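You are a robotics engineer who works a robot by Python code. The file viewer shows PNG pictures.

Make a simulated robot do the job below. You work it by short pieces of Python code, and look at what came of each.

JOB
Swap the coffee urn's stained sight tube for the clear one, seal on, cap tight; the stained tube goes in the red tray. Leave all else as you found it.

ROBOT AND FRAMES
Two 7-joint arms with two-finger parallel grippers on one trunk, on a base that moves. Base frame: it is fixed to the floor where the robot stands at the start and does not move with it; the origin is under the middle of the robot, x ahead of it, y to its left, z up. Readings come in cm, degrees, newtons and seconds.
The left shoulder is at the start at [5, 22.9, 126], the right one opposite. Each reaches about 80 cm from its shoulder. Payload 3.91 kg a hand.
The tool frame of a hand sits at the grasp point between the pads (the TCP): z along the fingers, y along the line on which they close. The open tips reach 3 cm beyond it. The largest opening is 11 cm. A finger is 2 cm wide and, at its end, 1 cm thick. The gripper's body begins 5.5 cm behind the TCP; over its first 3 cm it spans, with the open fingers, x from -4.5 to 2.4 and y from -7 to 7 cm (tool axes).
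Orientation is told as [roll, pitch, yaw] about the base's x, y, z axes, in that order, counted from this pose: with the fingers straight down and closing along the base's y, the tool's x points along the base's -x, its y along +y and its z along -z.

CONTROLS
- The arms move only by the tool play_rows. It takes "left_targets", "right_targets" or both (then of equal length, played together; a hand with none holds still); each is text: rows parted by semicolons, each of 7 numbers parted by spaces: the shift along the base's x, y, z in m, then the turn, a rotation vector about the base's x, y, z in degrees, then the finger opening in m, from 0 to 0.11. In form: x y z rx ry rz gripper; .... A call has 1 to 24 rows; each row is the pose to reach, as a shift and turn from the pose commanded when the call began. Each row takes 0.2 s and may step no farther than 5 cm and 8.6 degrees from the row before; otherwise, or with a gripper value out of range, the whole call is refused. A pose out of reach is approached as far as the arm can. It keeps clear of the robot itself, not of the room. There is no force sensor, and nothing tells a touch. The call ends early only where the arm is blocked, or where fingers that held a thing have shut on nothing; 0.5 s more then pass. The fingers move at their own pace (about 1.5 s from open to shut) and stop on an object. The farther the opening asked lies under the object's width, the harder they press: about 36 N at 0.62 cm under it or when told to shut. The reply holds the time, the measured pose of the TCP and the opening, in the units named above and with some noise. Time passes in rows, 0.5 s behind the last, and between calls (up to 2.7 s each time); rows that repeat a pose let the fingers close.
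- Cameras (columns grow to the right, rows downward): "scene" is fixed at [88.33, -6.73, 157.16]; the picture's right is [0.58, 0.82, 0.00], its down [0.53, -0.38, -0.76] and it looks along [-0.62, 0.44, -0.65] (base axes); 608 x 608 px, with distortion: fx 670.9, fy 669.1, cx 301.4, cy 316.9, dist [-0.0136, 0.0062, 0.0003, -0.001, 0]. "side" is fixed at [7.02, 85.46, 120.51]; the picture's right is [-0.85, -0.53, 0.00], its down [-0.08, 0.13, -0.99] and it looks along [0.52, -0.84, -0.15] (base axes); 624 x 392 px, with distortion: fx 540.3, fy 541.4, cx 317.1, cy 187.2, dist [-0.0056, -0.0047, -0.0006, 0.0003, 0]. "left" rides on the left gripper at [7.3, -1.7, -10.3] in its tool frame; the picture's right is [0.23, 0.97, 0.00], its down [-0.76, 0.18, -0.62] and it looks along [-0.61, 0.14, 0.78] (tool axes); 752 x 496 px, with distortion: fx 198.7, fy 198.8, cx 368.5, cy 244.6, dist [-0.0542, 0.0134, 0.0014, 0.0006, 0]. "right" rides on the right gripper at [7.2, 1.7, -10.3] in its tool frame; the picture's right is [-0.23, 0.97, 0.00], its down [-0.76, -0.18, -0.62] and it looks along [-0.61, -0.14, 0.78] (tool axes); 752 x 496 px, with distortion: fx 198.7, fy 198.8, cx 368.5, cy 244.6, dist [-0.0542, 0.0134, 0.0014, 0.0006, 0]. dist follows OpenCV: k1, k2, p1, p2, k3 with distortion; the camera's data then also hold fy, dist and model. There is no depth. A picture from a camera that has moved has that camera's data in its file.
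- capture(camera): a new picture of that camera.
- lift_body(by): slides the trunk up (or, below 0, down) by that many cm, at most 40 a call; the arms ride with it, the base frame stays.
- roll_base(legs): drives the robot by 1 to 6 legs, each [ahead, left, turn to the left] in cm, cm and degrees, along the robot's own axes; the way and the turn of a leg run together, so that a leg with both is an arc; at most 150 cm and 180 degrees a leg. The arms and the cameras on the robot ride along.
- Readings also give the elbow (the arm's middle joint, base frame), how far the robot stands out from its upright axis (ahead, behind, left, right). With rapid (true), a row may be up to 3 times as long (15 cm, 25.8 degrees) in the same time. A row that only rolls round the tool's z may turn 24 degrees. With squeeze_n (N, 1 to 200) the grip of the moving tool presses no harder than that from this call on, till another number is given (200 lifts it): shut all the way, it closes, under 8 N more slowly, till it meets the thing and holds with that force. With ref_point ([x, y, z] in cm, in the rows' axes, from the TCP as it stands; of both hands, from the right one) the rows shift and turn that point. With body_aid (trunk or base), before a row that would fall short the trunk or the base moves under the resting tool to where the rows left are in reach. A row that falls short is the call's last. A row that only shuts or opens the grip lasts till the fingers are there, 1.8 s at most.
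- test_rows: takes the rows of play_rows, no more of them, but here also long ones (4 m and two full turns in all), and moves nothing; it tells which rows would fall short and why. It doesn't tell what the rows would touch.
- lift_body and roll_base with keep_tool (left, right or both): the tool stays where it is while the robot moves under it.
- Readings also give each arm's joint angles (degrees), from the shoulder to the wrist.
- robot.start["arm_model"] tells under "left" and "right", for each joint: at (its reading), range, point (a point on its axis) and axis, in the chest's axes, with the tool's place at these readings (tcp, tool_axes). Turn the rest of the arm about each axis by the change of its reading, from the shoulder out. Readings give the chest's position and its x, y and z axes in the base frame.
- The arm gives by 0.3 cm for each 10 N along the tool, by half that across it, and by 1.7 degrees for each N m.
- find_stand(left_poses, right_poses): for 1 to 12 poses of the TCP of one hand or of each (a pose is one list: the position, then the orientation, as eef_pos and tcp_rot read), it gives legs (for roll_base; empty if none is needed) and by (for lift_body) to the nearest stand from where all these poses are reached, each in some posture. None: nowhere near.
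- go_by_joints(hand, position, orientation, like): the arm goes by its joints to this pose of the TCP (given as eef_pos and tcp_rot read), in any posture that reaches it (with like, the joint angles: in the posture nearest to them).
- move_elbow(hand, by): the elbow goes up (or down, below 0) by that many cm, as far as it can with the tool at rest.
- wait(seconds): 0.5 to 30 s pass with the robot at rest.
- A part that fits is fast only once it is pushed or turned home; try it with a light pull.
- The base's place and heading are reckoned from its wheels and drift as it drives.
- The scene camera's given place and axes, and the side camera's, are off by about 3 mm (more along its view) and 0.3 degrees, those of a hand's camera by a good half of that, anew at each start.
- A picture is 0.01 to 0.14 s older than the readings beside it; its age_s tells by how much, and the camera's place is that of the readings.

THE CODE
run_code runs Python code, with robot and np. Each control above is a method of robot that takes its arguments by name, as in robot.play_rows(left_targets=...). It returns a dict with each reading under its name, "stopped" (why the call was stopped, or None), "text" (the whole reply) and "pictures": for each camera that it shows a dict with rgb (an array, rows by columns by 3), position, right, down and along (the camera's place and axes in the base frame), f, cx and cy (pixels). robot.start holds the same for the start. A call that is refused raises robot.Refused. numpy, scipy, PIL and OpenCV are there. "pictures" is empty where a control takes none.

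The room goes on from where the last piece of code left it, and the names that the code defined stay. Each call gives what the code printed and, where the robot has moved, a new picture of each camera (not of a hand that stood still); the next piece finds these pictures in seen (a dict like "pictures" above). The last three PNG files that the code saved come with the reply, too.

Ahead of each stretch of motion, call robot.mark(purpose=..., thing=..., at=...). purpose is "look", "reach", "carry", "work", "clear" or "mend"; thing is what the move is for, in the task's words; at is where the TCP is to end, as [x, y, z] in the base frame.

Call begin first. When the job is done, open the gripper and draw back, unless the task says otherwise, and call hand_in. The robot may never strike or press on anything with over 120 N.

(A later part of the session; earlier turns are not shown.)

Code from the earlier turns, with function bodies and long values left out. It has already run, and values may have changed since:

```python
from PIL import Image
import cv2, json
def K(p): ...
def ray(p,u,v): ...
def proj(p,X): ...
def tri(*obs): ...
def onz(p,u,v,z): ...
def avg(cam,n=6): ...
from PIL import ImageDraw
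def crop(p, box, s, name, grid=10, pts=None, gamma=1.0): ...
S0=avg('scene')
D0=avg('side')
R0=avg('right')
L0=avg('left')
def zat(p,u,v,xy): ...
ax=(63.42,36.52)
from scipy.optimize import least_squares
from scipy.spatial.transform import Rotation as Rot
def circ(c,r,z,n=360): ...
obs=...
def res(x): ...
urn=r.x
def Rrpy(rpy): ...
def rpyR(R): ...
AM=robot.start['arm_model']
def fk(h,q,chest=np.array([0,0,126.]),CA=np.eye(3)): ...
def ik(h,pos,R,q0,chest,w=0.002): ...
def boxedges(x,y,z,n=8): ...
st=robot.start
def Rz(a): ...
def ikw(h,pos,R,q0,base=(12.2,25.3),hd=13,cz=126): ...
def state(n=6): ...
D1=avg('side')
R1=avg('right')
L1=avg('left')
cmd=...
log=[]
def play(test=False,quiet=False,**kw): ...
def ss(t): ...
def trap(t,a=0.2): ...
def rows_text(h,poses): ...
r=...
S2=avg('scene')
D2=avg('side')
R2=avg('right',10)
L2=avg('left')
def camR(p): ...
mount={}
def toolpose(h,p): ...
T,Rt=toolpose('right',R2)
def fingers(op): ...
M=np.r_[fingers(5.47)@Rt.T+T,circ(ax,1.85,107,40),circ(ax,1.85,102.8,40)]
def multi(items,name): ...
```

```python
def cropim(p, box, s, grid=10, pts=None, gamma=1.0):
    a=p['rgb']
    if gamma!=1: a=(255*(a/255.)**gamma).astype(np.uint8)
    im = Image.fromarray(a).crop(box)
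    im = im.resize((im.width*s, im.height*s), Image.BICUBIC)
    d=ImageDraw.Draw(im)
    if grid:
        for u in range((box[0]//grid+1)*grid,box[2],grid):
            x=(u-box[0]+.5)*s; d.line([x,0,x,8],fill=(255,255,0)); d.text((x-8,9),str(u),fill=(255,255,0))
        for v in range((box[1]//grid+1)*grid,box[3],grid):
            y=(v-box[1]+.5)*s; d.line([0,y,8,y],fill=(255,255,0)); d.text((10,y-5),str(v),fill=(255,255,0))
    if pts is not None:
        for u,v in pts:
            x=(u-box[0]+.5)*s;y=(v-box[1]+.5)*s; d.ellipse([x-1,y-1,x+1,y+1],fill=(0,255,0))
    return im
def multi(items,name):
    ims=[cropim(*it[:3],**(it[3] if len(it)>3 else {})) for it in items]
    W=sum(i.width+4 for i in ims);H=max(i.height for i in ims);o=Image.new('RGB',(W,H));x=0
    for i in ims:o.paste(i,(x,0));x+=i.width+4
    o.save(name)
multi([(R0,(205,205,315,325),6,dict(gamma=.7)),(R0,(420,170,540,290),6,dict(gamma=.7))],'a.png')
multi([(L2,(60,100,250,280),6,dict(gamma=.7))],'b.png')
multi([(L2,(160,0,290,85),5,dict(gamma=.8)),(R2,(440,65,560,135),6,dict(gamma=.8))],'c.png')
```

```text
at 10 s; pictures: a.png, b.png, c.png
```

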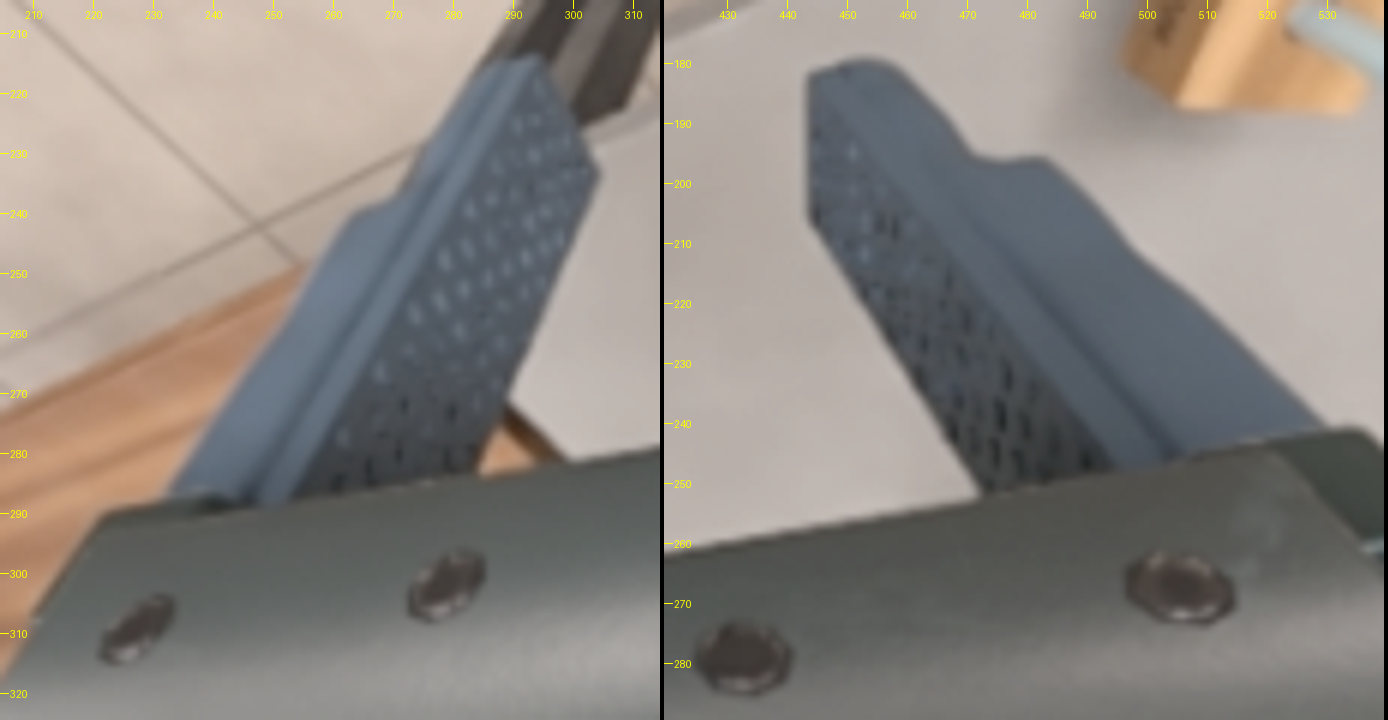

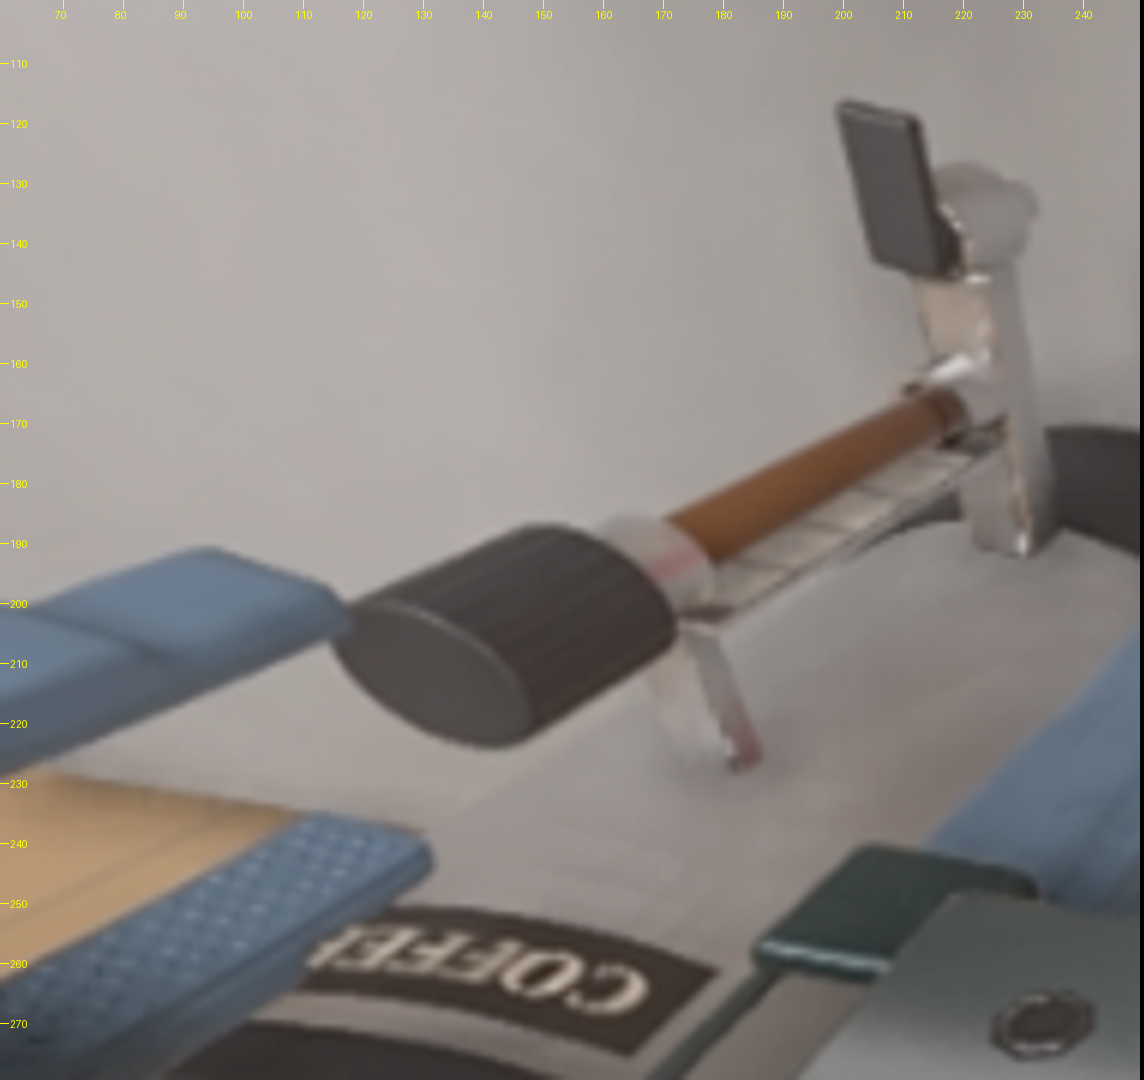

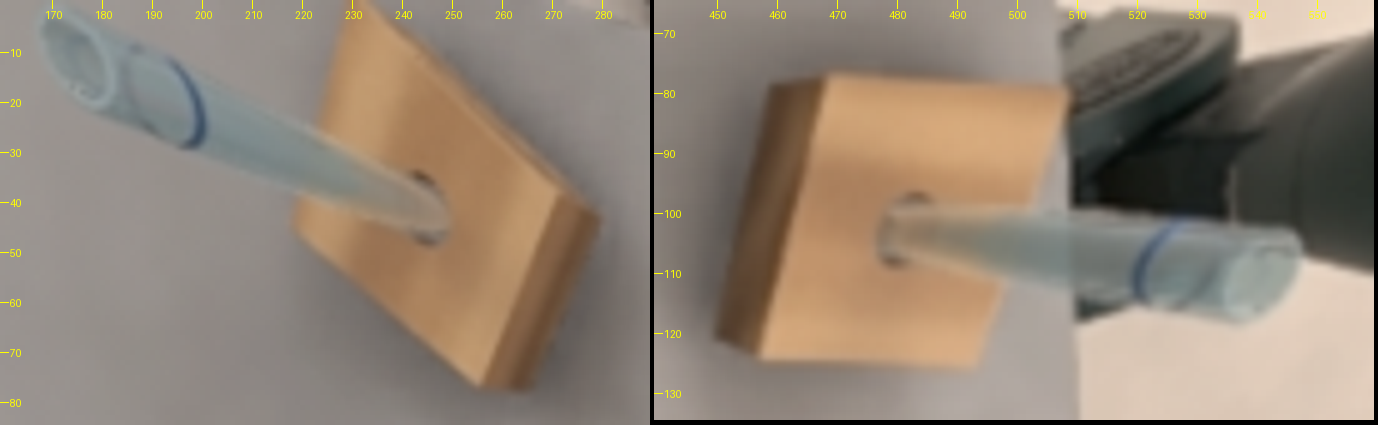

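```python
MN={'right':(np.array([7.25,1.7,-10.3]),mount['right'][1]),'left':(np.array([7.25,-1.7,-10.3]),mount['left'][1])}
def posemean(h,rr,pic=None):
    ps=[np.array(rr[h+'_eef_pos'])];Rs=[Rrpy(rr[h+'_tcp_rot'])]
    p,Rm,_=fk(h,rr[h+'_joint angles'],np.array(rr['chest position']),np.array(rr['chest axes']).T);ps.append(p);Rs.append(Rm)
    if pic is not None:
        R=camR(pic)@MN[h][1].T;ps.append(pic['position']-R@MN[h][0]);Rs.append(R)
    return np.mean(ps,0),Rot.from_matrix(np.array(Rs)).mean().as_matrix()
r2=r
r1={'left_eef_pos':[29.0,69.1,116.17],'left_tcp_rot':[0.2,-0.1,13.3],'left_joint angles':st['left_joint angles'],'right_eef_pos':[39.12,36.31,111.31],'right_tcp_rot':[0,.1,13.3],'right_joint angles':st['right_joint angles'],'chest position':[12.29,25.68,125.99],'chest axes':[[0.973,0.2309,0.0002],[-0.2309,0.973,0.0004],[-0.0001,-0.0004,1.0]]}
TP={'L0':posemean('left',st,L0),'R0':posemean('right',st,R0),'L1':posemean('left',r1,L1),'R1':posemean('right',r1,R1),'L2':posemean('left',r2,L2),'R2':posemean('right',r2,R2)}
W0=dict(cap=[63.42,36.52,107],tube=[42.04,35.68,95.58],a=[37.81,33.23,80.32],b=[39.52,39.96,80.33],c=[46.37,38.19,80.43],d=[44.61,31.41,80.44],sock=[63.38,36.42,89.22],hole=[42.07,35.69,80.35])
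OB=[]
def add(n,sig=0.5,**kw):
    for c,uv in kw.items(): OB.append((c,n,np.array(uv,float),sig))
add('cap',S=(511.8,402.6),D=(156.7,205.6),R2=(363.8,195.3),L1=(90.2,285),L2=(131.5,212))
add('tube',S=(362.9,363.6),D=(289.5,317),R0=(589.8,206.2),L0=(334.6,234.5),R1=(363.8,185.9),L1=(121.8,137),L2=(174.8,11.3),R2=(540.7,110.7))
add('a',S=(325.6,427.8),R0=(519.5,154.3),L0=(335.3,181.3),R1=(351.9,132.2),L1=(179.3,94),R2=(508.2,79.3))
add('b',S=(368.5,414.5),R0=(552,155.8),L0=(361.3,193.7),R1=(387.3,141.8),L1=(216.8,119),L2=(271.3,37.3),R2=(493,125.8))
add('c',S=(389.5,449.3),R0=(534.3,188.7),L0=(349.5,216.2),R1=(377.5,177),L1=(207.8,148),L2=(255.5,77),R2=(457.3,124))
add('d',S=(344.7,463.8),R0=(504.7,187.3),L0=(324.5,205.3),R1=(344.6,169),L2=(218,44.8),R2=(468.5,76.5))
add('hole',S=(356.9,438.3),R0=(527,172.2),L0=(342.7,199.6),R1=(365.2,155),L2=(244.5,41.3),R2=(481.3,102.8))
add('sock',1,S=(479,505),D=(162.5,330.6),L2=(215.5,167.5),R2=(365.3,145.5))
def addg(c,ep,d,op=11,sig=0.5):
    for k,uv in d.items(): OB.append((c,(ep,k,op),np.array(uv,float),sig))
addg('L2','L2',{'s-2':(233.2,270.1),'s-1':(301.7,280.9),'s+1':(448.8,303),'s+2':(499.3,309.9),'f+-':(292.5,185),'f--':(292.5,208.8),'f++':(438.3,216.2),'f-+':(428.7,235.5)})
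addg('R2','R2',{'s-2':(227.2,309.2),'s-1':(278.9,302),'s+1':(432.8,279.1),'s+2':(505.5,267.4),'f+-':(294.2,213.6),'f--':(304.6,233.2),'f++':(443.3,181.6),'f-+':(443.3,205.8)})
addg('D','L1',{'s+2':(73,52.8),'s+1':(110.8,57.3),'s-1':(180.3,65.3),'s-2':(202,67.8),'f--':(167,232.6),'f+-':(195,234.8),'f++':(42.3,300.3)})
addg('D','L0',{'s+2':(417.4,80.7),'s+1':(426.5,81.3),'s-1':(446,83.1),'s-2':(453,83.8),'f--':(421.5,177.2)})
addg('S','L0',{'f++':(339.6,172.3),'f--':(277.7,204)},sig=.7)
addg('S','R2',{'s+1':(497.4,306.3),'s-1':(542.3,337.4),'s-2':(562.2,351.9),'f++':(487,371.3),'f-+':(500,363.7)},5.47)
addg('D','R2',{'f+-':(147.4,187.8),'f-+':(165.5,192.8)},5.47)
addg('L2','R2',{'f+-':(111,234.7)},5.47,1)
def mkcam(base,pos,R):
    q=dict(base);q['position']=pos;q['right'],q['down'],q['along']=R.T;return q
def rv(x): return Rot.from_rotvec(x,degrees=True).as_matrix()
def BA():
    names=[('odo',np.array([.7,.7,.7])),('S',np.array([.3,.3,.5,.3,.3,.3])),('D',np.array([.3,.3,.5,.3,.3,.3])),('mL',np.full(6,.18)),('mR',np.full(6,.18)),('g',np.array([.06,.5,.5,.5,.1,.07,.05]))]
    names+=[('T'+k,np.array([.04,.04,.04,.05,.05,.05])) for k in TP]+[('W'+k,np.full(3,10.)) for k in W0]
    sig=np.concatenate([s for _,s in names]);idx={};i=0
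    for n,s in names: idx[n]=slice(i,i+len(s));i+=len(s)
    def build(x):
        v={n:(x*sig)[idx[n]] for n in idx};Ro=Rz(v['odo'][2]);c0=np.array([12.,25,0]);od=lambda p:Ro@(p-c0)+c0+[*v['odo'][:2],0]
        C={};T={};MM={}
        for n,b in(('S',S0),('D',D0)):
            R=camR(b);C[n]=mkcam(b,od(b['position']+R@v[n][:3]),Ro@R@rv(v[n][3:]))
        for k,(p,R) in TP.items():
            p=p+v['T'+k][:3];R=rv(v['T'+k][3:])@R
            if k[1:]=='0':p=od(p);R=Ro@R
            T[k]=(p,R);h='left' if k[0]=='L' else 'right';m=v['m'+k[0]]
            MM[h]=(MN[h][0]+m[:3],MN[h][1]@rv(m[3:]))
            C[k]=mkcam(L0,p+R@MM[h][0],R@MM[h][1])
        g=np.array([2.38,2.2,4.4,-6.4,.95,3.0,0])+v['g'];W={k:np.array(W0[k])+v['W'+k] for k in W0}
        return v,C,T,MM,g,W
    def f(x):
        v,C,T,MM,g,W=build(x);o=[]
        for c,n,uv,s in OB:
            if isinstance(n,tuple):
                ep,k,op=n;sg=lambda ch:1 if ch=='+' else -1
                X=[g[0],sg(k[1])*g[int(k[2])],g[3]] if k[0]=='s' else [sg(k[1])*g[4],sg(k[2])*(op/2+g[6]),g[5]]
                X=T[ep][0]+T[ep][1]@X
            else:X=W[n]
            o.append((proj(C[c],X)[0]-uv)/s)
        return np.r_[np.concatenate(o),x]
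    s=least_squares(f,np.zeros(len(sig)),loss='soft_l1',f_scale=2)
    for (c,n,uv,sg),e in zip(OB,s.fun[:2*len(OB)].reshape(-1,2)):
        if np.abs(e).max()>1.8: print('resid',c,n,(e*sg).round(1))
    print('rms',np.sqrt(np.mean(s.fun[:2*len(OB)]**2)))
    cov=np.linalg.inv(s.jac.T@s.jac);sd=np.sqrt(np.diag(cov))*sig
    out=build(s.x)
    for k,w in out[5].items():print(k,w.round(2),sd[idx['W'+k]].round(2))
    for k in('odo','S','D','mL','mR'):print(k,out[0][k].round(2))
    print('g',out[4].round(2))
    return out
v_,CC,TT,MM,G,WW=BA()
for k in('L2','R2'):print(k,TT[k][0].round(2),rpyR(TT[k][1]).round(2),TP[k][0].round(2))
```

```text
resid L1 cap [1.  0.3]
rms 0.46222688896564446
cap [ 63.59  36.6  106.93] [0.05 0.05 0.08]
tube [42.36 35.83 95.52] [0.05 0.05 0.08]
a [38.14 33.33 80.31] [0.06 0.06 0.13]
b [39.73 40.04 80.33] [0.06 0.06 0.12]
c [46.55 38.35 80.41] [0.06 0.06 0.13]
d [44.87 31.58 80.41] [0.06 0.06 0.13]
sock [63.53 36.58 89.06] [0.1  0.1  0.15]
hole [42.29 35.82 80.31] [0.06 0.06 0.13]
odo [0.18 0.04 0.27]
S [-0.05 -0.06  0.63 -0.27 -0.08  0.05]
D [-0.1  -0.21 -0.03 -0.15 -0.01 -0.01]
mL [ 0.14  0.14 -0.16  0.06 -0.01 -0.13]
mR [-0.17 -0.04  0.03 -0.14  0.17  0.03]
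g [ 2.33  2.51  4.57 -6.37  0.96  3.02  0.07]
L2 [ 46.1   62.01 118.14] [ 0.12  0.12 13.36] [ 46.09  62.01 118.12]
R2 [ 63.29  36.81 112.15] [ 0.13 -0.23 90.18] [ 63.3   36.82 112.16]
at 10 s; pictures: none, as the robot has not moved
```

```python
def fix(p,name):
    if name=='scene': return mkcam(p,CC['S']['position'],camR(CC['S']))
    if name=='side': return mkcam(p,CC['D']['position'],camR(CC['D']))
    R=camR(p)@MN[name][1].T;T=p['position']-R@MN[name][0]
    q=mkcam(p,T+R@MM[name][0],R@MM[name][1]);q['T']=T;q['R']=R;return q
def cap_(name): return fix(robot.capture(camera=name)['pictures'][name],name)
obs=[(CC['D'],obs[0][1]),(CC['S'],obs[1][1])]
urn=least_squares(res,urn,diff_step=1e-3).x;AX=np.array([63.58,36.60])
print(urn,np.linalg.norm(urn[:2]-AX)-urn[2])
cmd['right']=dict(p=np.array([63.30,36.78,112.12]),R=Rrpy([0.13,-0.2,90.15]),g=5.4)
def line(h,p,R=None,g=None,n=6,start=None,prof=ss):
    c=cmd[h] if start is None else dict(p=np.array(start[0],float),R=start[1],g=start[2])
    R=c['R'] if R is None else R;g=c['g'] if g is None else g;w=Rot.from_matrix(R@c['R'].T).as_rotvec(degrees=True)
    return [(c['p']+(np.array(p)-c['p'])*prof(i/n),rv(w*prof(i/n))@c['R'],c['g']+(g-c['g'])*prof(i/n)) for i in range(1,n+1)]
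tgt=np.array([*AX,108.3])
path=line('right',tgt,Rrpy([0,0,90]),n=6)+[(tgt,Rrpy([0,0,90]),0)]
robot.mark(purpose="reach",thing="cap",at=list(tgt))
r=play(right=path)
```

```text
[ 80.98039702  41.12110368  12.10143288 113.5743298 ] 5.876725952248886
right cmd [ 63.58  36.6  108.3 ] [ 0.  0. 90.] | meas [63.61, 36.38, 108.12] [-0.4, 0.1, 90.0] open 3.61 q [93.1, 10.5, -93.4, 71.0, -86.6, 88.3, 163.7] elbow [53.31, 8.1, 127.77]
t 12.6 stopped None chest [12.15, 25.76, 126.35]
at 13 s; pictures: scene, right, side
```

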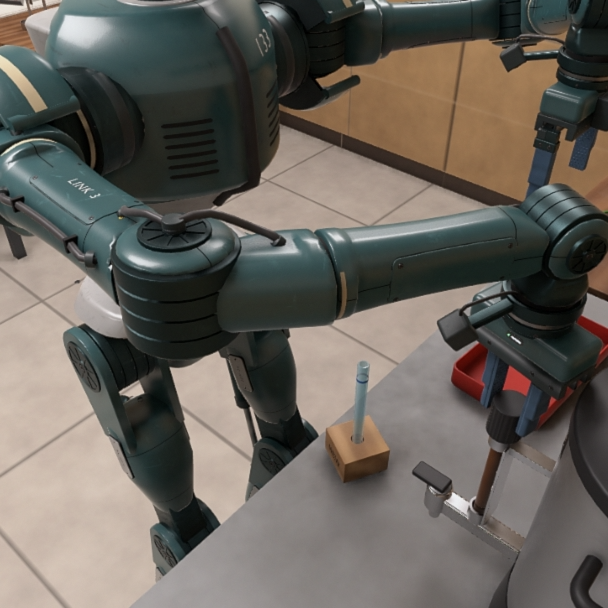

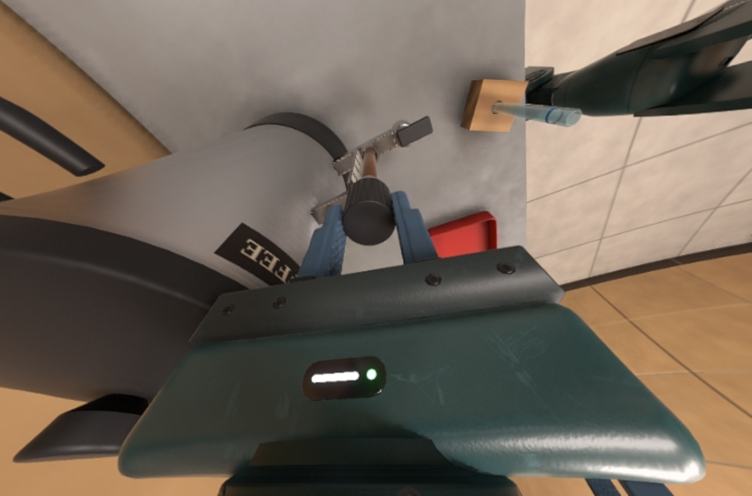

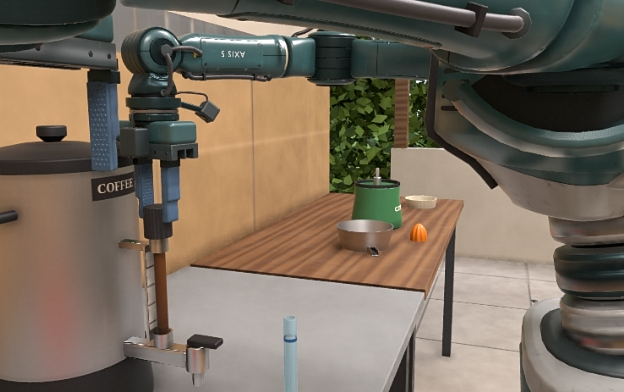

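```python
def toolcam(p,h): return mkcam(p,*MM[h])
from scipy.ndimage import map_coordinates, gaussian_filter
R3=seen['right'];tc=toolcam(R3,'right');f3=fix(R3,'right');print(f3['T'].round(2),rpyR(f3['R']).round(2),posemean('right',r,R3)[0])
M=np.r_[circ((0,0),1.83,1.22,60),circ((0,0),1.83,5.4,40)]
D3=fix(seen['side'],'side')
multi([(tc,(325,165,415,255),10,dict(pts=proj(tc,M),gamma=.6)),(D3,(105,125,205,245),7,dict(gamma=.7))],'a.png')
```

```text
[ 63.57  36.4  108.19] [-0.32  0.1  90.12] [ 63.58990112  36.37719535 108.15342231]
at 13 s; pictures: a.png
```

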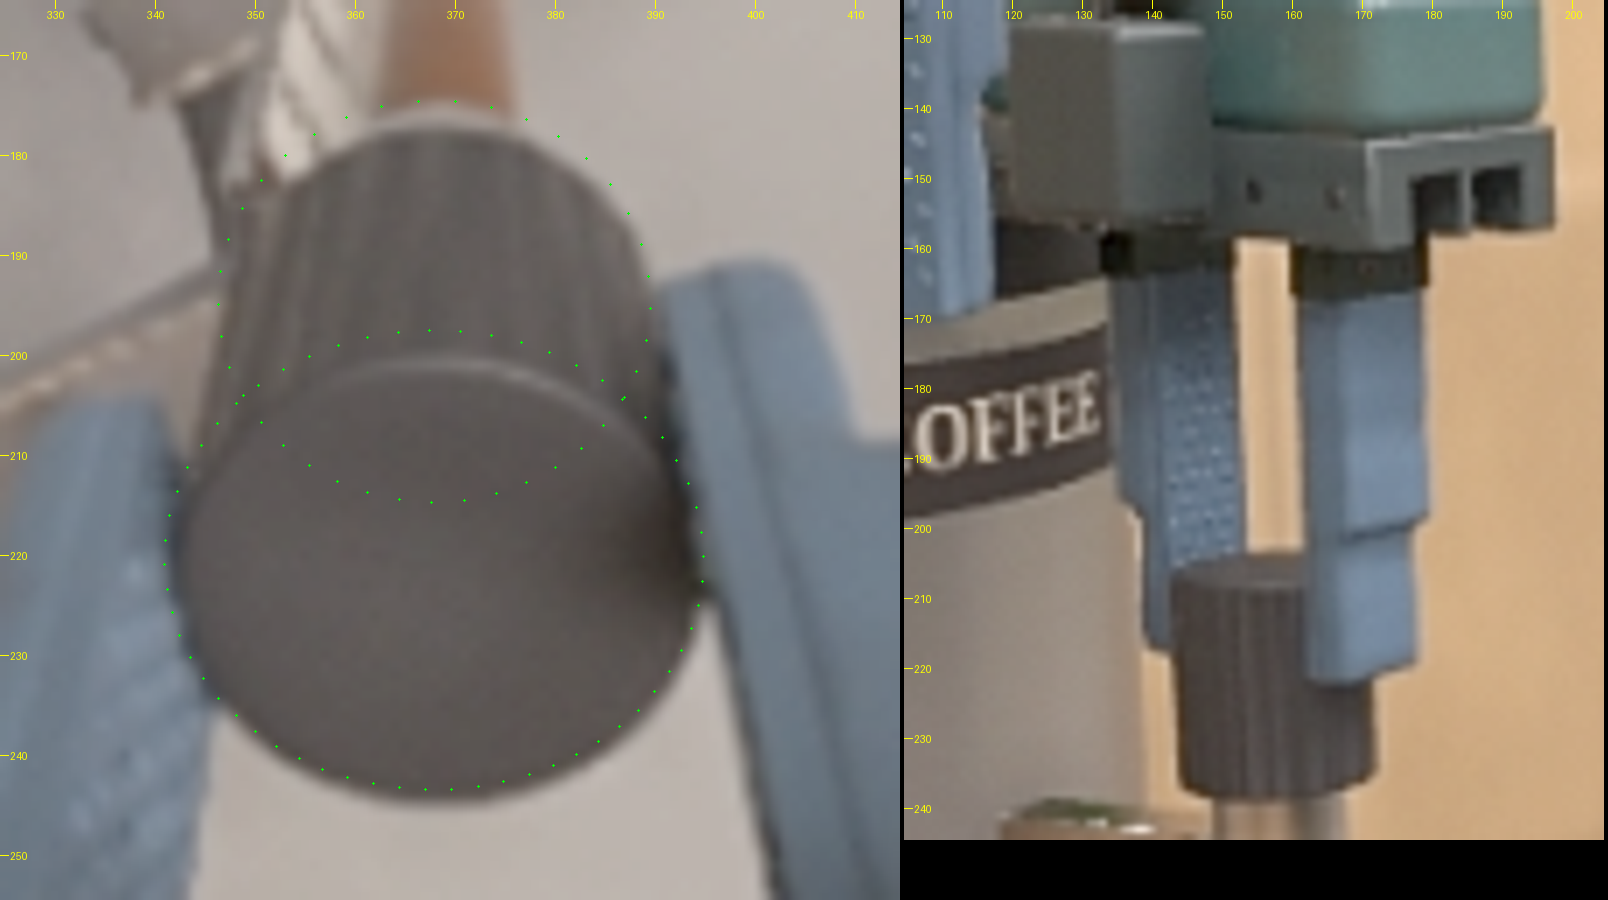

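```python
def res2(x,obs):
    o=[]
    for p,l in obs:
        q=proj(p,circ(x[:2],x[2],x[3],721)).astype(np.float32)
        for uv in l:o.append(cv2.pointPolygonTest(q.reshape(-1,1,2),(float(uv[0]),float(uv[1])),True))
    return o
ob=[(CC['D'],[(0,160.5),(40,160.8),(70,159.8),(100,157.5),(130,153)]),(CC['S'],[(607,367),(590,380),(578,400),(576,420),(579,445),(590,470),(607,496)])]
s=least_squares(res2,urn,diff_step=1e-4,args=(ob,));urn=s.x;print(urn,np.round(s.fun,1),np.linalg.norm(urn[:2]-AX)-urn[2])
M=circ(urn[:2],urn[2],urn[3],150)
B=boxedges((-2.33,2.33),(-5.2,5.2),(-5.5,-7.5))@f3['R'].T+f3['T']
multi([(CC['D'],(40,130,150,180),7,dict(pts=proj(CC['D'],M))),(D3,(110,125,205,175),7,dict(pts=proj(D3,B)))],'a.png')
```

```text
[ 80.55066108  40.8053779   11.61052313 113.58756861] [ 0.9 -0.1 -0.4 -0.4 -0.1  0.2 -0.3 -0.6  0.7  0.   0.3 -0.4] 5.873427819637108
at 13 s; pictures: a.png
```

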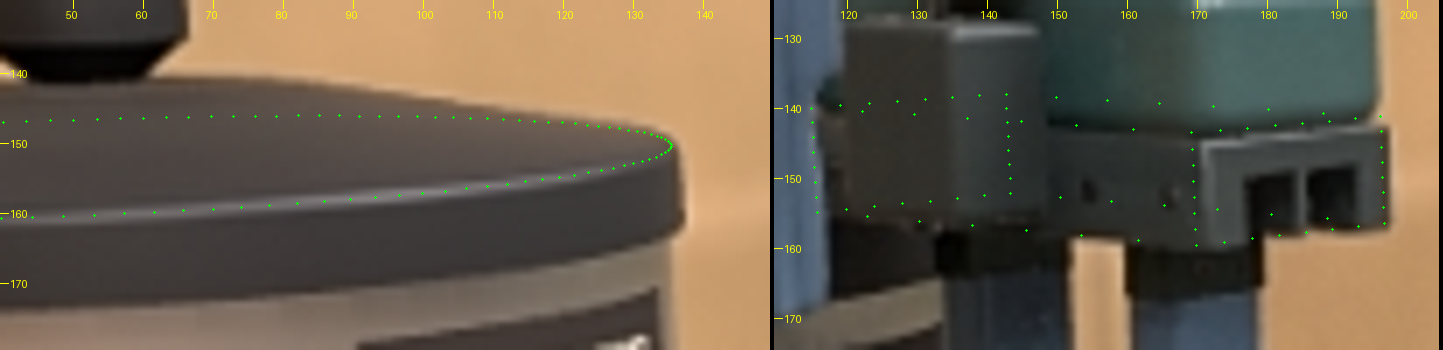

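```python
cmd['right']=dict(p=np.array([63.66,36.41,108.17]),R=Rrpy([-0.15,0.18,89.95]),g=0)
capoff=np.array([-0.18,0,0])  # cap axis in tool frame
def cappose(yaw,z,axy=(63.55,36.59),g=0,tilt=(0,-0.15)):
    R=rv([*tilt,0])@Rrpy([0,0,yaw]);return (np.array([*axy,z])-R@capoff,R,g)
path=[cappose(90+326*trap(i/24,.25),108.22+0.3*trap(i/24,.25)) for i in range(1,25)]
play(test=True,right=path)
robot.mark(purpose="work",thing="cap",at=list(path[-1][0]))
r=play(right=path,rapid=True)
D4=cap_('side');R4=cap_('right')
multi([(D3,(130,185,190,260),8,dict(gamma=.7)),(D4,(130,185,190,260),8,dict(gamma=.7)),(R4,(325,165,415,255),7,dict(gamma=.6))],'a.png')
```

```text
every row is in reach
right cmd [ 63.45  36.44 108.52] [-0.1 -0.1 56. ] | meas [63.45, 36.42, 108.36] [0.1, -0.3, 55.9] open 3.57 q [90.9, 10.6, -89.5, 71.2, -89.4, 90.7, -162.0] elbow [53.23, 8.06, 126.96]
t 17.8 stopped None chest [12.21, 25.75, 126.36]
at 18 s; pictures: scene, right, side, a.png
```

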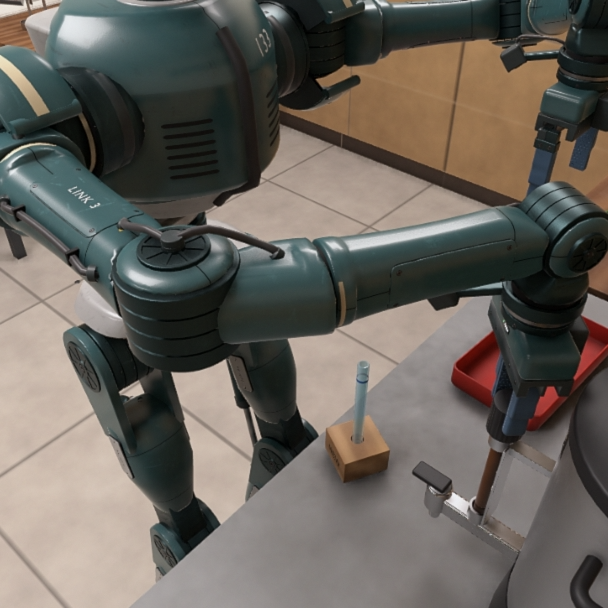

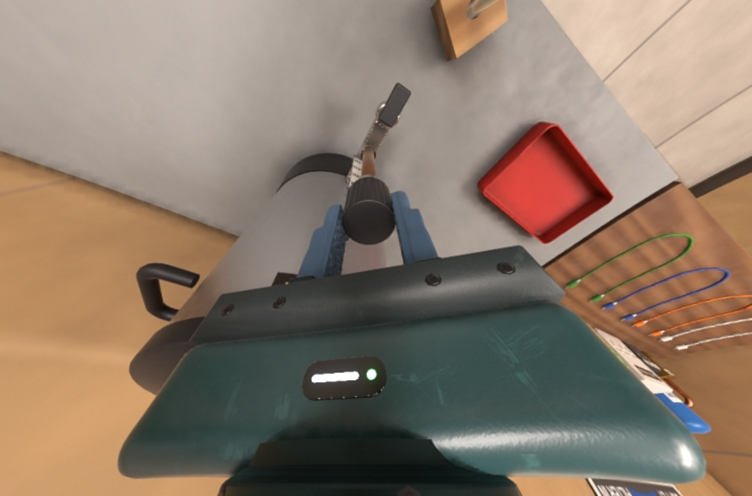

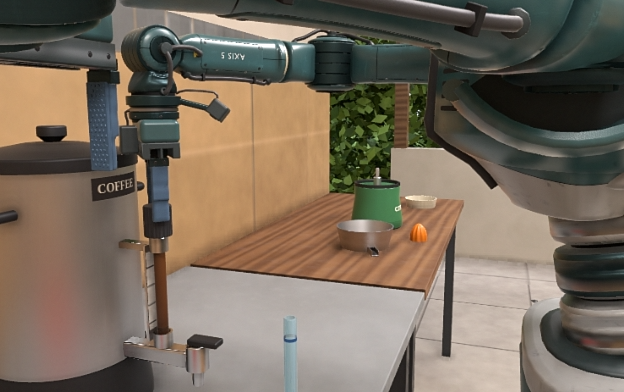

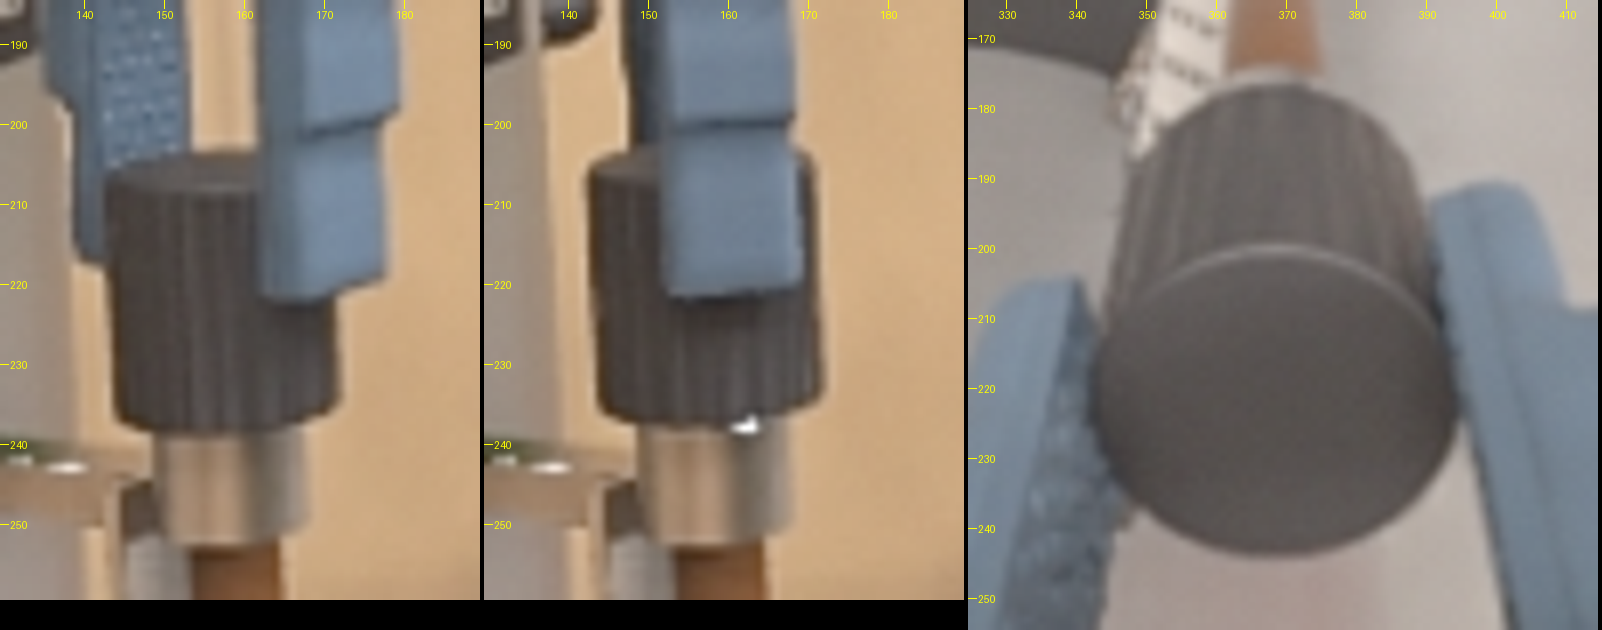

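```python
tgt=cmd['right']['p']+[0,0,0.4]
robot.mark(purpose="work",thing="cap",at=list(tgt))
r=play(right=line('right',tgt,n=2))
D5=cap_('side');R5=cap_('right')
multi([(D4,(130,185,190,260),8,dict(gamma=.7)),(D5,(130,185,190,260),8,dict(gamma=.7)),(R5,(325,165,415,255),7,dict(gamma=.6))],'a.png')
```

```text
right cmd [ 63.45  36.44 108.92] [-0.1 -0.1 56. ] | meas [63.46, 36.42, 108.36] [0.1, 0.0, 55.9] open 3.57 q [91.0, 10.7, -89.5, 71.4, -89.3, 90.8, -162.0] elbow [53.23, 8.06, 126.96]
t 18.3 stopped None chest [12.38, 25.88, 126.42]
at 18 s; pictures: scene, side, a.png
```

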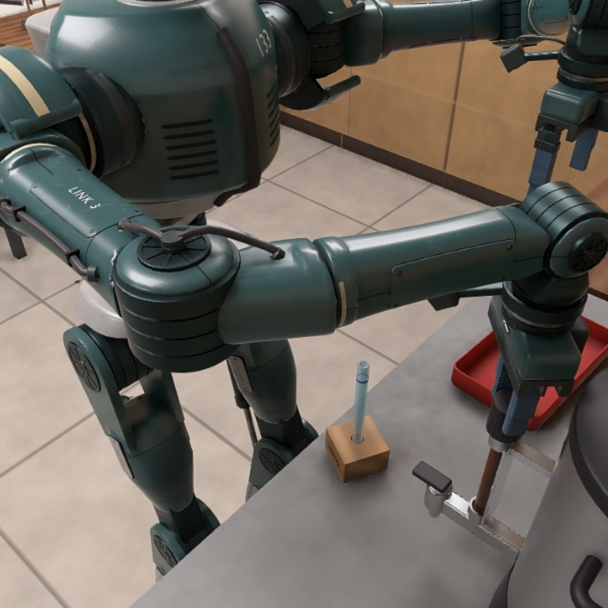

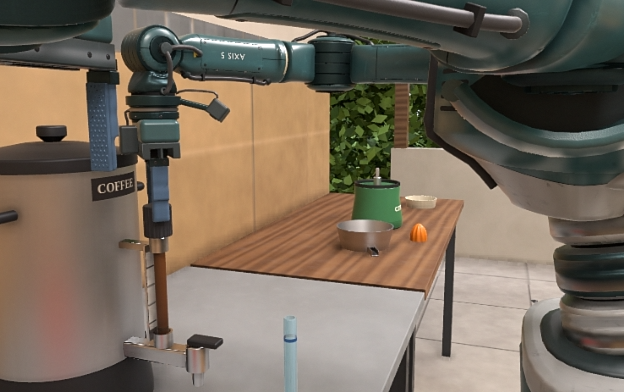

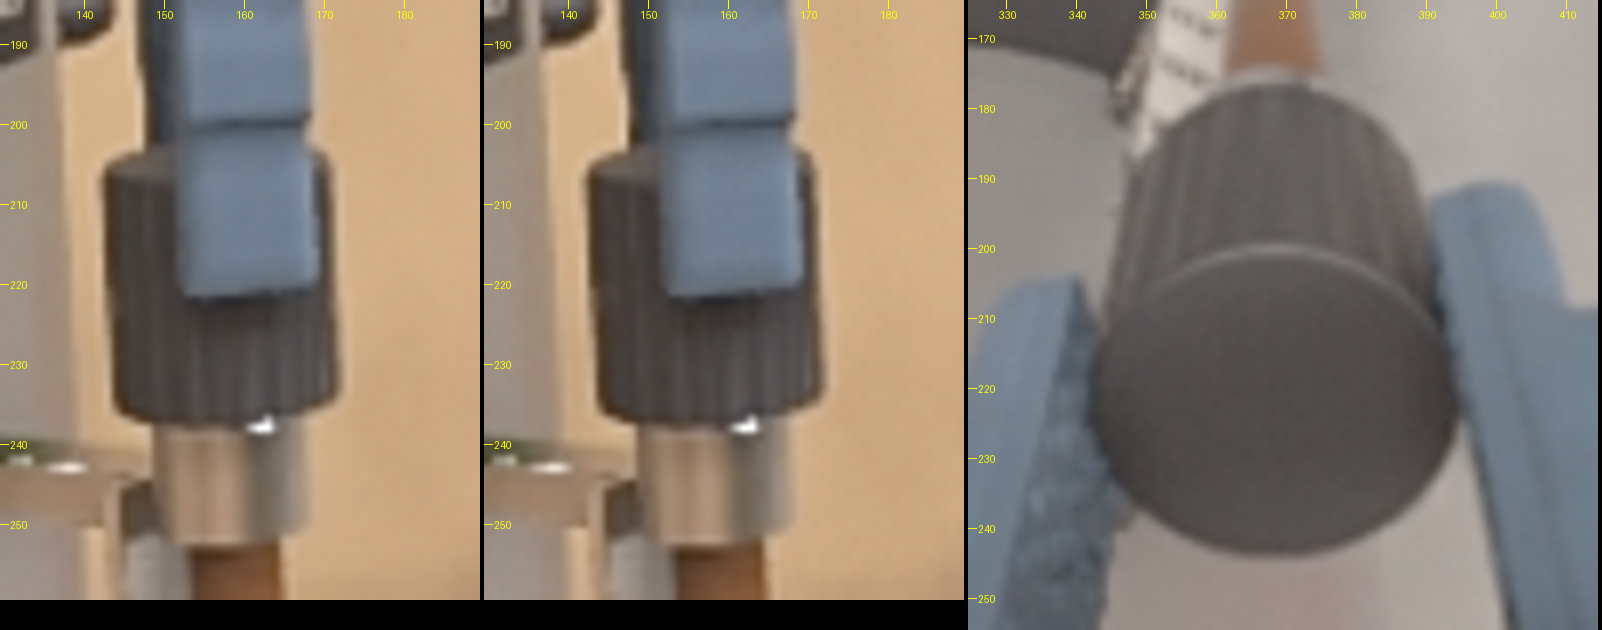

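```python
robot.mark(purpose="work",thing="cap",at=[63.57,36.6,108.8])
c=cmd['right'];path=[(c['p']-[0,0,.35],c['R'],0),(c['p']-[0,0,.35],c['R'],5.0)]
capoff=np.array([0.,0,0]);AXC=(63.57,36.60)
n=20
path+=[cappose(416-326*trap(i/n,.2),108.55,AXC,5.0,(0,0)) for i in range(1,n+1)]
path+=[cappose(90,108.55,AXC,0,(0,0))]
r=play(right=path,rapid=True)
R6=cap_('right');tc=toolcam(R6,'right')
M=np.r_[circ((0,0),1.8,1.45,60),circ((0,0),1.8,5.6,40)]
multi([(tc,(325,165,415,255),8,dict(pts=proj(tc,M),gamma=.6))],'a.png')
```

```text
right cmd [ 63.57  36.6  108.55] [ 0.  0. 90.] | meas [63.44, 36.74, 108.44] [-0.2, 0.0, 89.7] open 3.58 q [94.2, 9.8, -94.0, 70.2, -85.3, 88.3, 163.9] elbow [53.11, 8.64, 128.59]
t 23.5 stopped None chest [12.17, 25.88, 126.17]
at 23 s; pictures: scene, right, side, a.png
```

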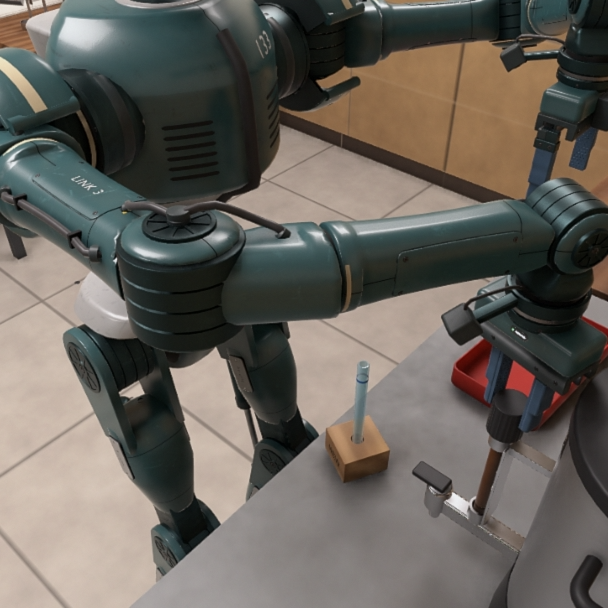

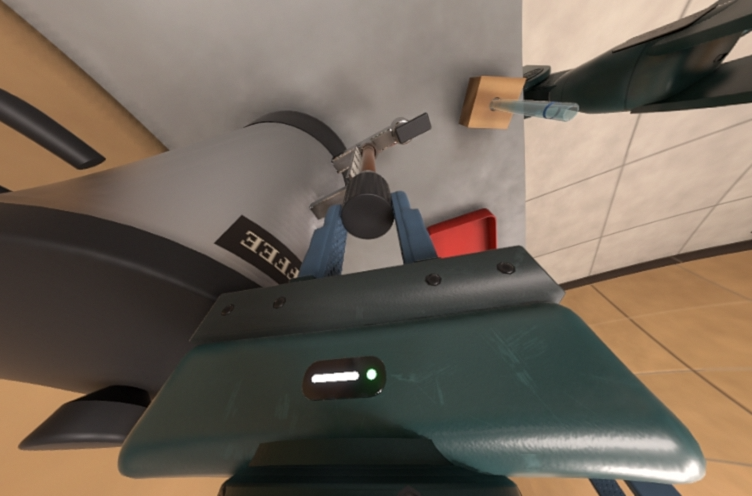

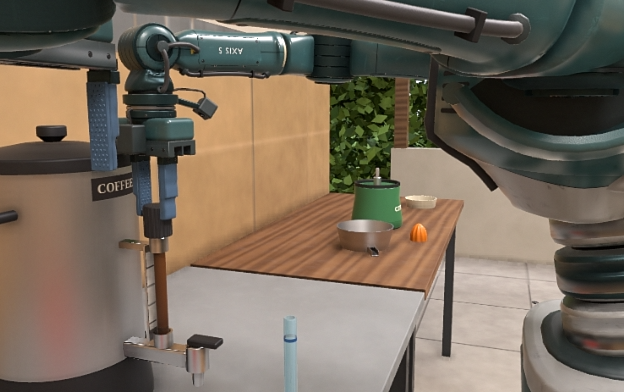

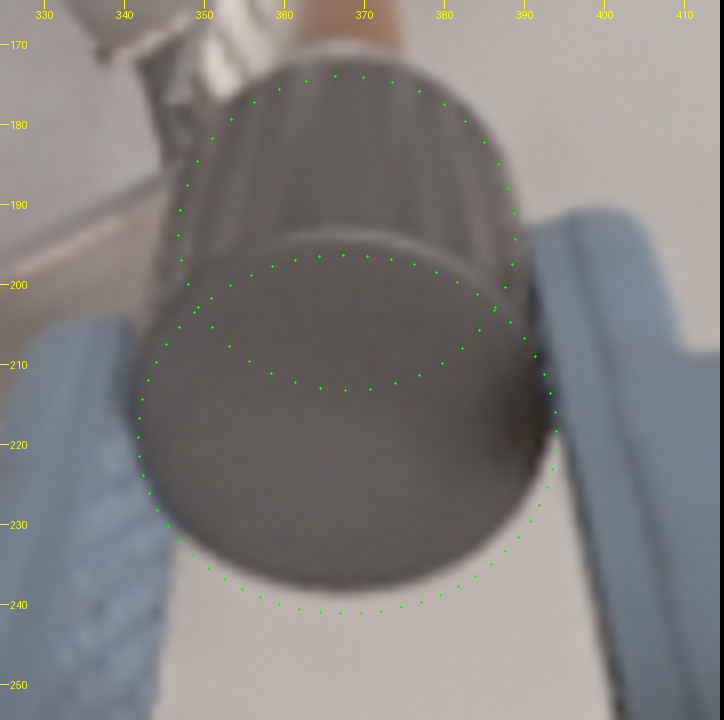

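```python
D6=cap_('side')
capoff=np.array([0.22,0,0])
path=[]
for i in range(1,25):
    s=trap(i/24,.25)
    path.append(cappose(90+326*s,108.55+0.35*s+0.45*ss((i-17)/7),AXC,0,(0,0)))
robot.mark(purpose="work",thing="cap",at=list(path[-1][0]))
r=play(right=path,rapid=True)
D7=cap_('side');R7=cap_('right')
multi([(D6,(130,185,190,260),8,dict(gamma=.7)),(D7,(130,185,190,260),8,dict(gamma=.7)),(R7,(325,155,415,255),6,dict(gamma=.6))],'a.png')
```

```text
right cmd [ 63.69  36.78 109.35] [ 0.  0. 56.] | meas [63.66, 36.77, 108.73] [-0.2, 0.3, 56.0] open 3.55 q [91.5, 9.7, -89.2, 69.9, -89.2, 91.6, -162.4] elbow [53.29, 8.76, 127.12]
t 28.5 stopped None chest [12.36, 25.99, 126.15]
at 28 s; pictures: scene, right, side, a.png
```

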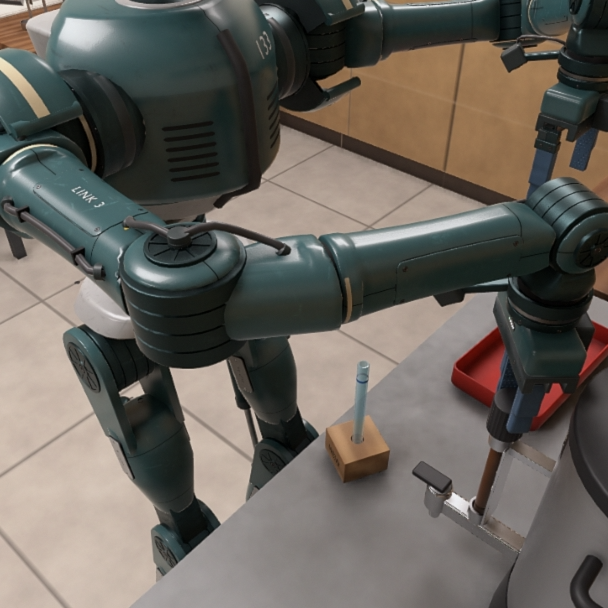

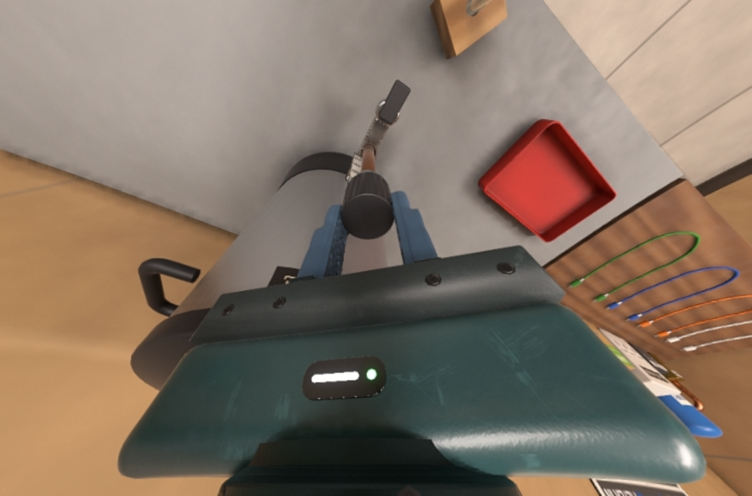

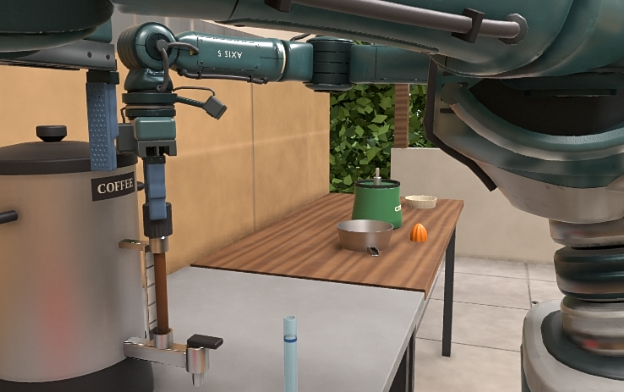

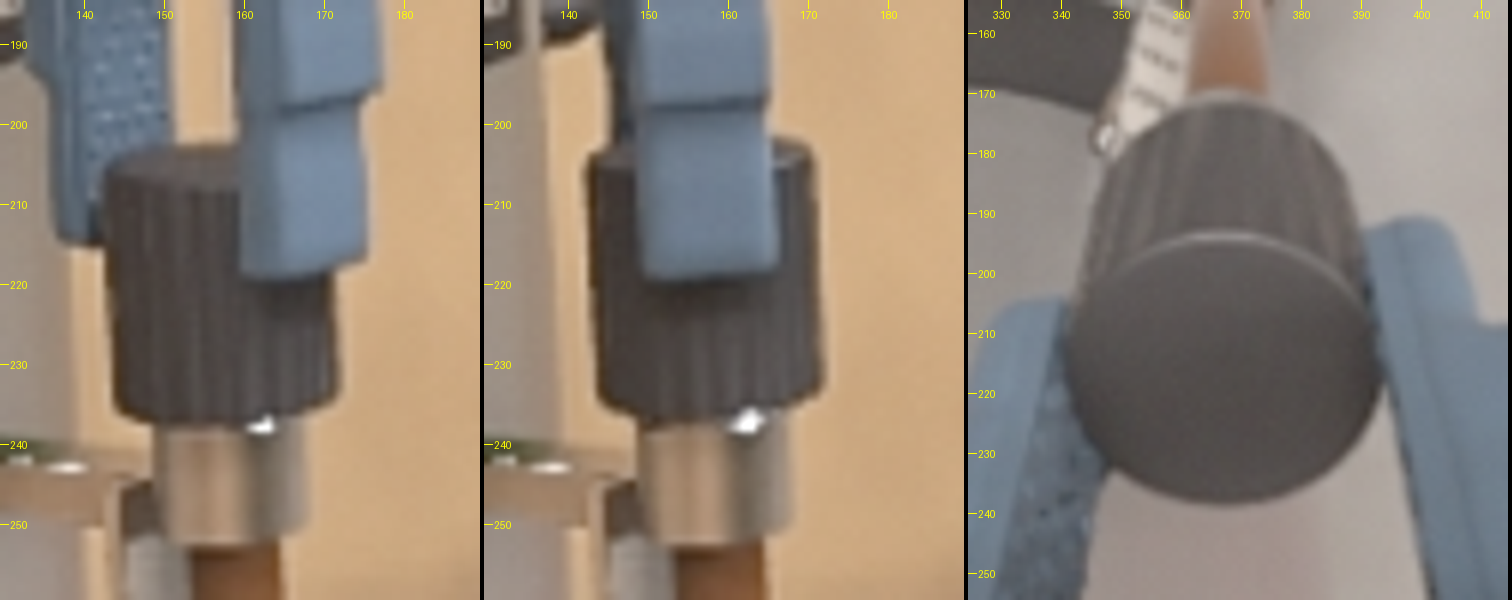

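```python
def capfit(p):
    # far edge of cap top and near edge of its skirt in the hand picture
    a=p['rgb'].astype(float).mean(2);col=a[:,364:372].mean(1);d=np.diff(gaussian_filter(col,0.8))
    i=225+np.argmax(d[225:255]);v=i+.5+(d[i-1]-d[i+1])/(2*(d[i-1]-2*d[i]+d[i+1]));return v
def capoffset(p,ztop):
    tc=toolcam(p,'right');v=capfit(p)
    xs=np.linspace(-.6,.6,25);vs=[proj(tc,circ((x,0),1.8,ztop+.05,90))[:,1].max() for x in xs]
    return float(np.interp(v,vs[::-1],xs[::-1]))
print([round(capoffset(p,z),2) for p,z in((R3,1.22),(R4,1.22),(R6,1.5),(R7,1.5))])
def windback(z,yaw0=416,yaw1=90,axy=(63.57,36.46),relax=0.5,n=19):
    c=cmd['right'];path=[(c['p']-[0,0,relax],c['R'],0),(c['p']-[0,0,relax],c['R'],5.0)]
    for i in range(1,n+1):
        s=trap(i/n,.2);a=np.array(AXC)*(1-s)+np.array(axy)*s
        path.append((np.array([*a,z]),Rrpy([0,0,yaw0+(yaw1-yaw0)*s]),5.0))
    path.append((path[-1][0],path[-1][1],0));return path
AXC=(63.55,36.58)
robot.mark(purpose="work",thing="cap",at=[63.55,36.58,109.2])
r=play(right=windback(108.6),rapid=True)
R8=cap_('right');e=capoffset(R8,108.55-107.18);print('offset',e)
capoff=np.array([np.clip(e,-.3,.3),0,0])
path=[]
for i in range(1,25):
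    s=trap(i/24,.25)
    path.append(cappose(90+326*s,108.6+0.25*s+0.4*ss((i-17)/7),AXC,0,(0,0)))
r=play(right=path,rapid=True)
D9=cap_('side');R9=cap_('right')
multi([(D7,(130,185,190,260),8,dict(gamma=.7)),(D9,(130,185,190,260),8,dict(gamma=.7)),(R9,(325,155,415,255),6,dict(gamma=.6))],'a.png')
```

```text
[-0.22, -0.15, 0.16, 0.16]
right cmd [ 63.57  36.46 108.6 ] [ 0.  0. 90.] | meas [63.55, 36.59, 108.54] [-0.1, -0.1, 89.8] open 3.54 q [93.2, 10.2, -92.6, 70.7, -86.6, 89.1, 163.8] elbow [53.61, 8.28, 127.77]
t 33.3 stopped None chest [12.11, 25.73, 126.33]
offset -0.13809099276564513
right cmd [ 63.47  36.47 109.25] [ 0.  0. 56.] | meas [63.44, 36.52, 108.62] [-0.1, 0.0, 56.1] open 3.53 q [91.2, 10.4, -89.0, 71.0, -89.5, 91.5, -162.1] elbow [53.13, 8.32, 127.01]
t 38.4 stopped None chest [12.26, 25.89, 126.27]
at 38 s; pictures: scene, side, a.png
```

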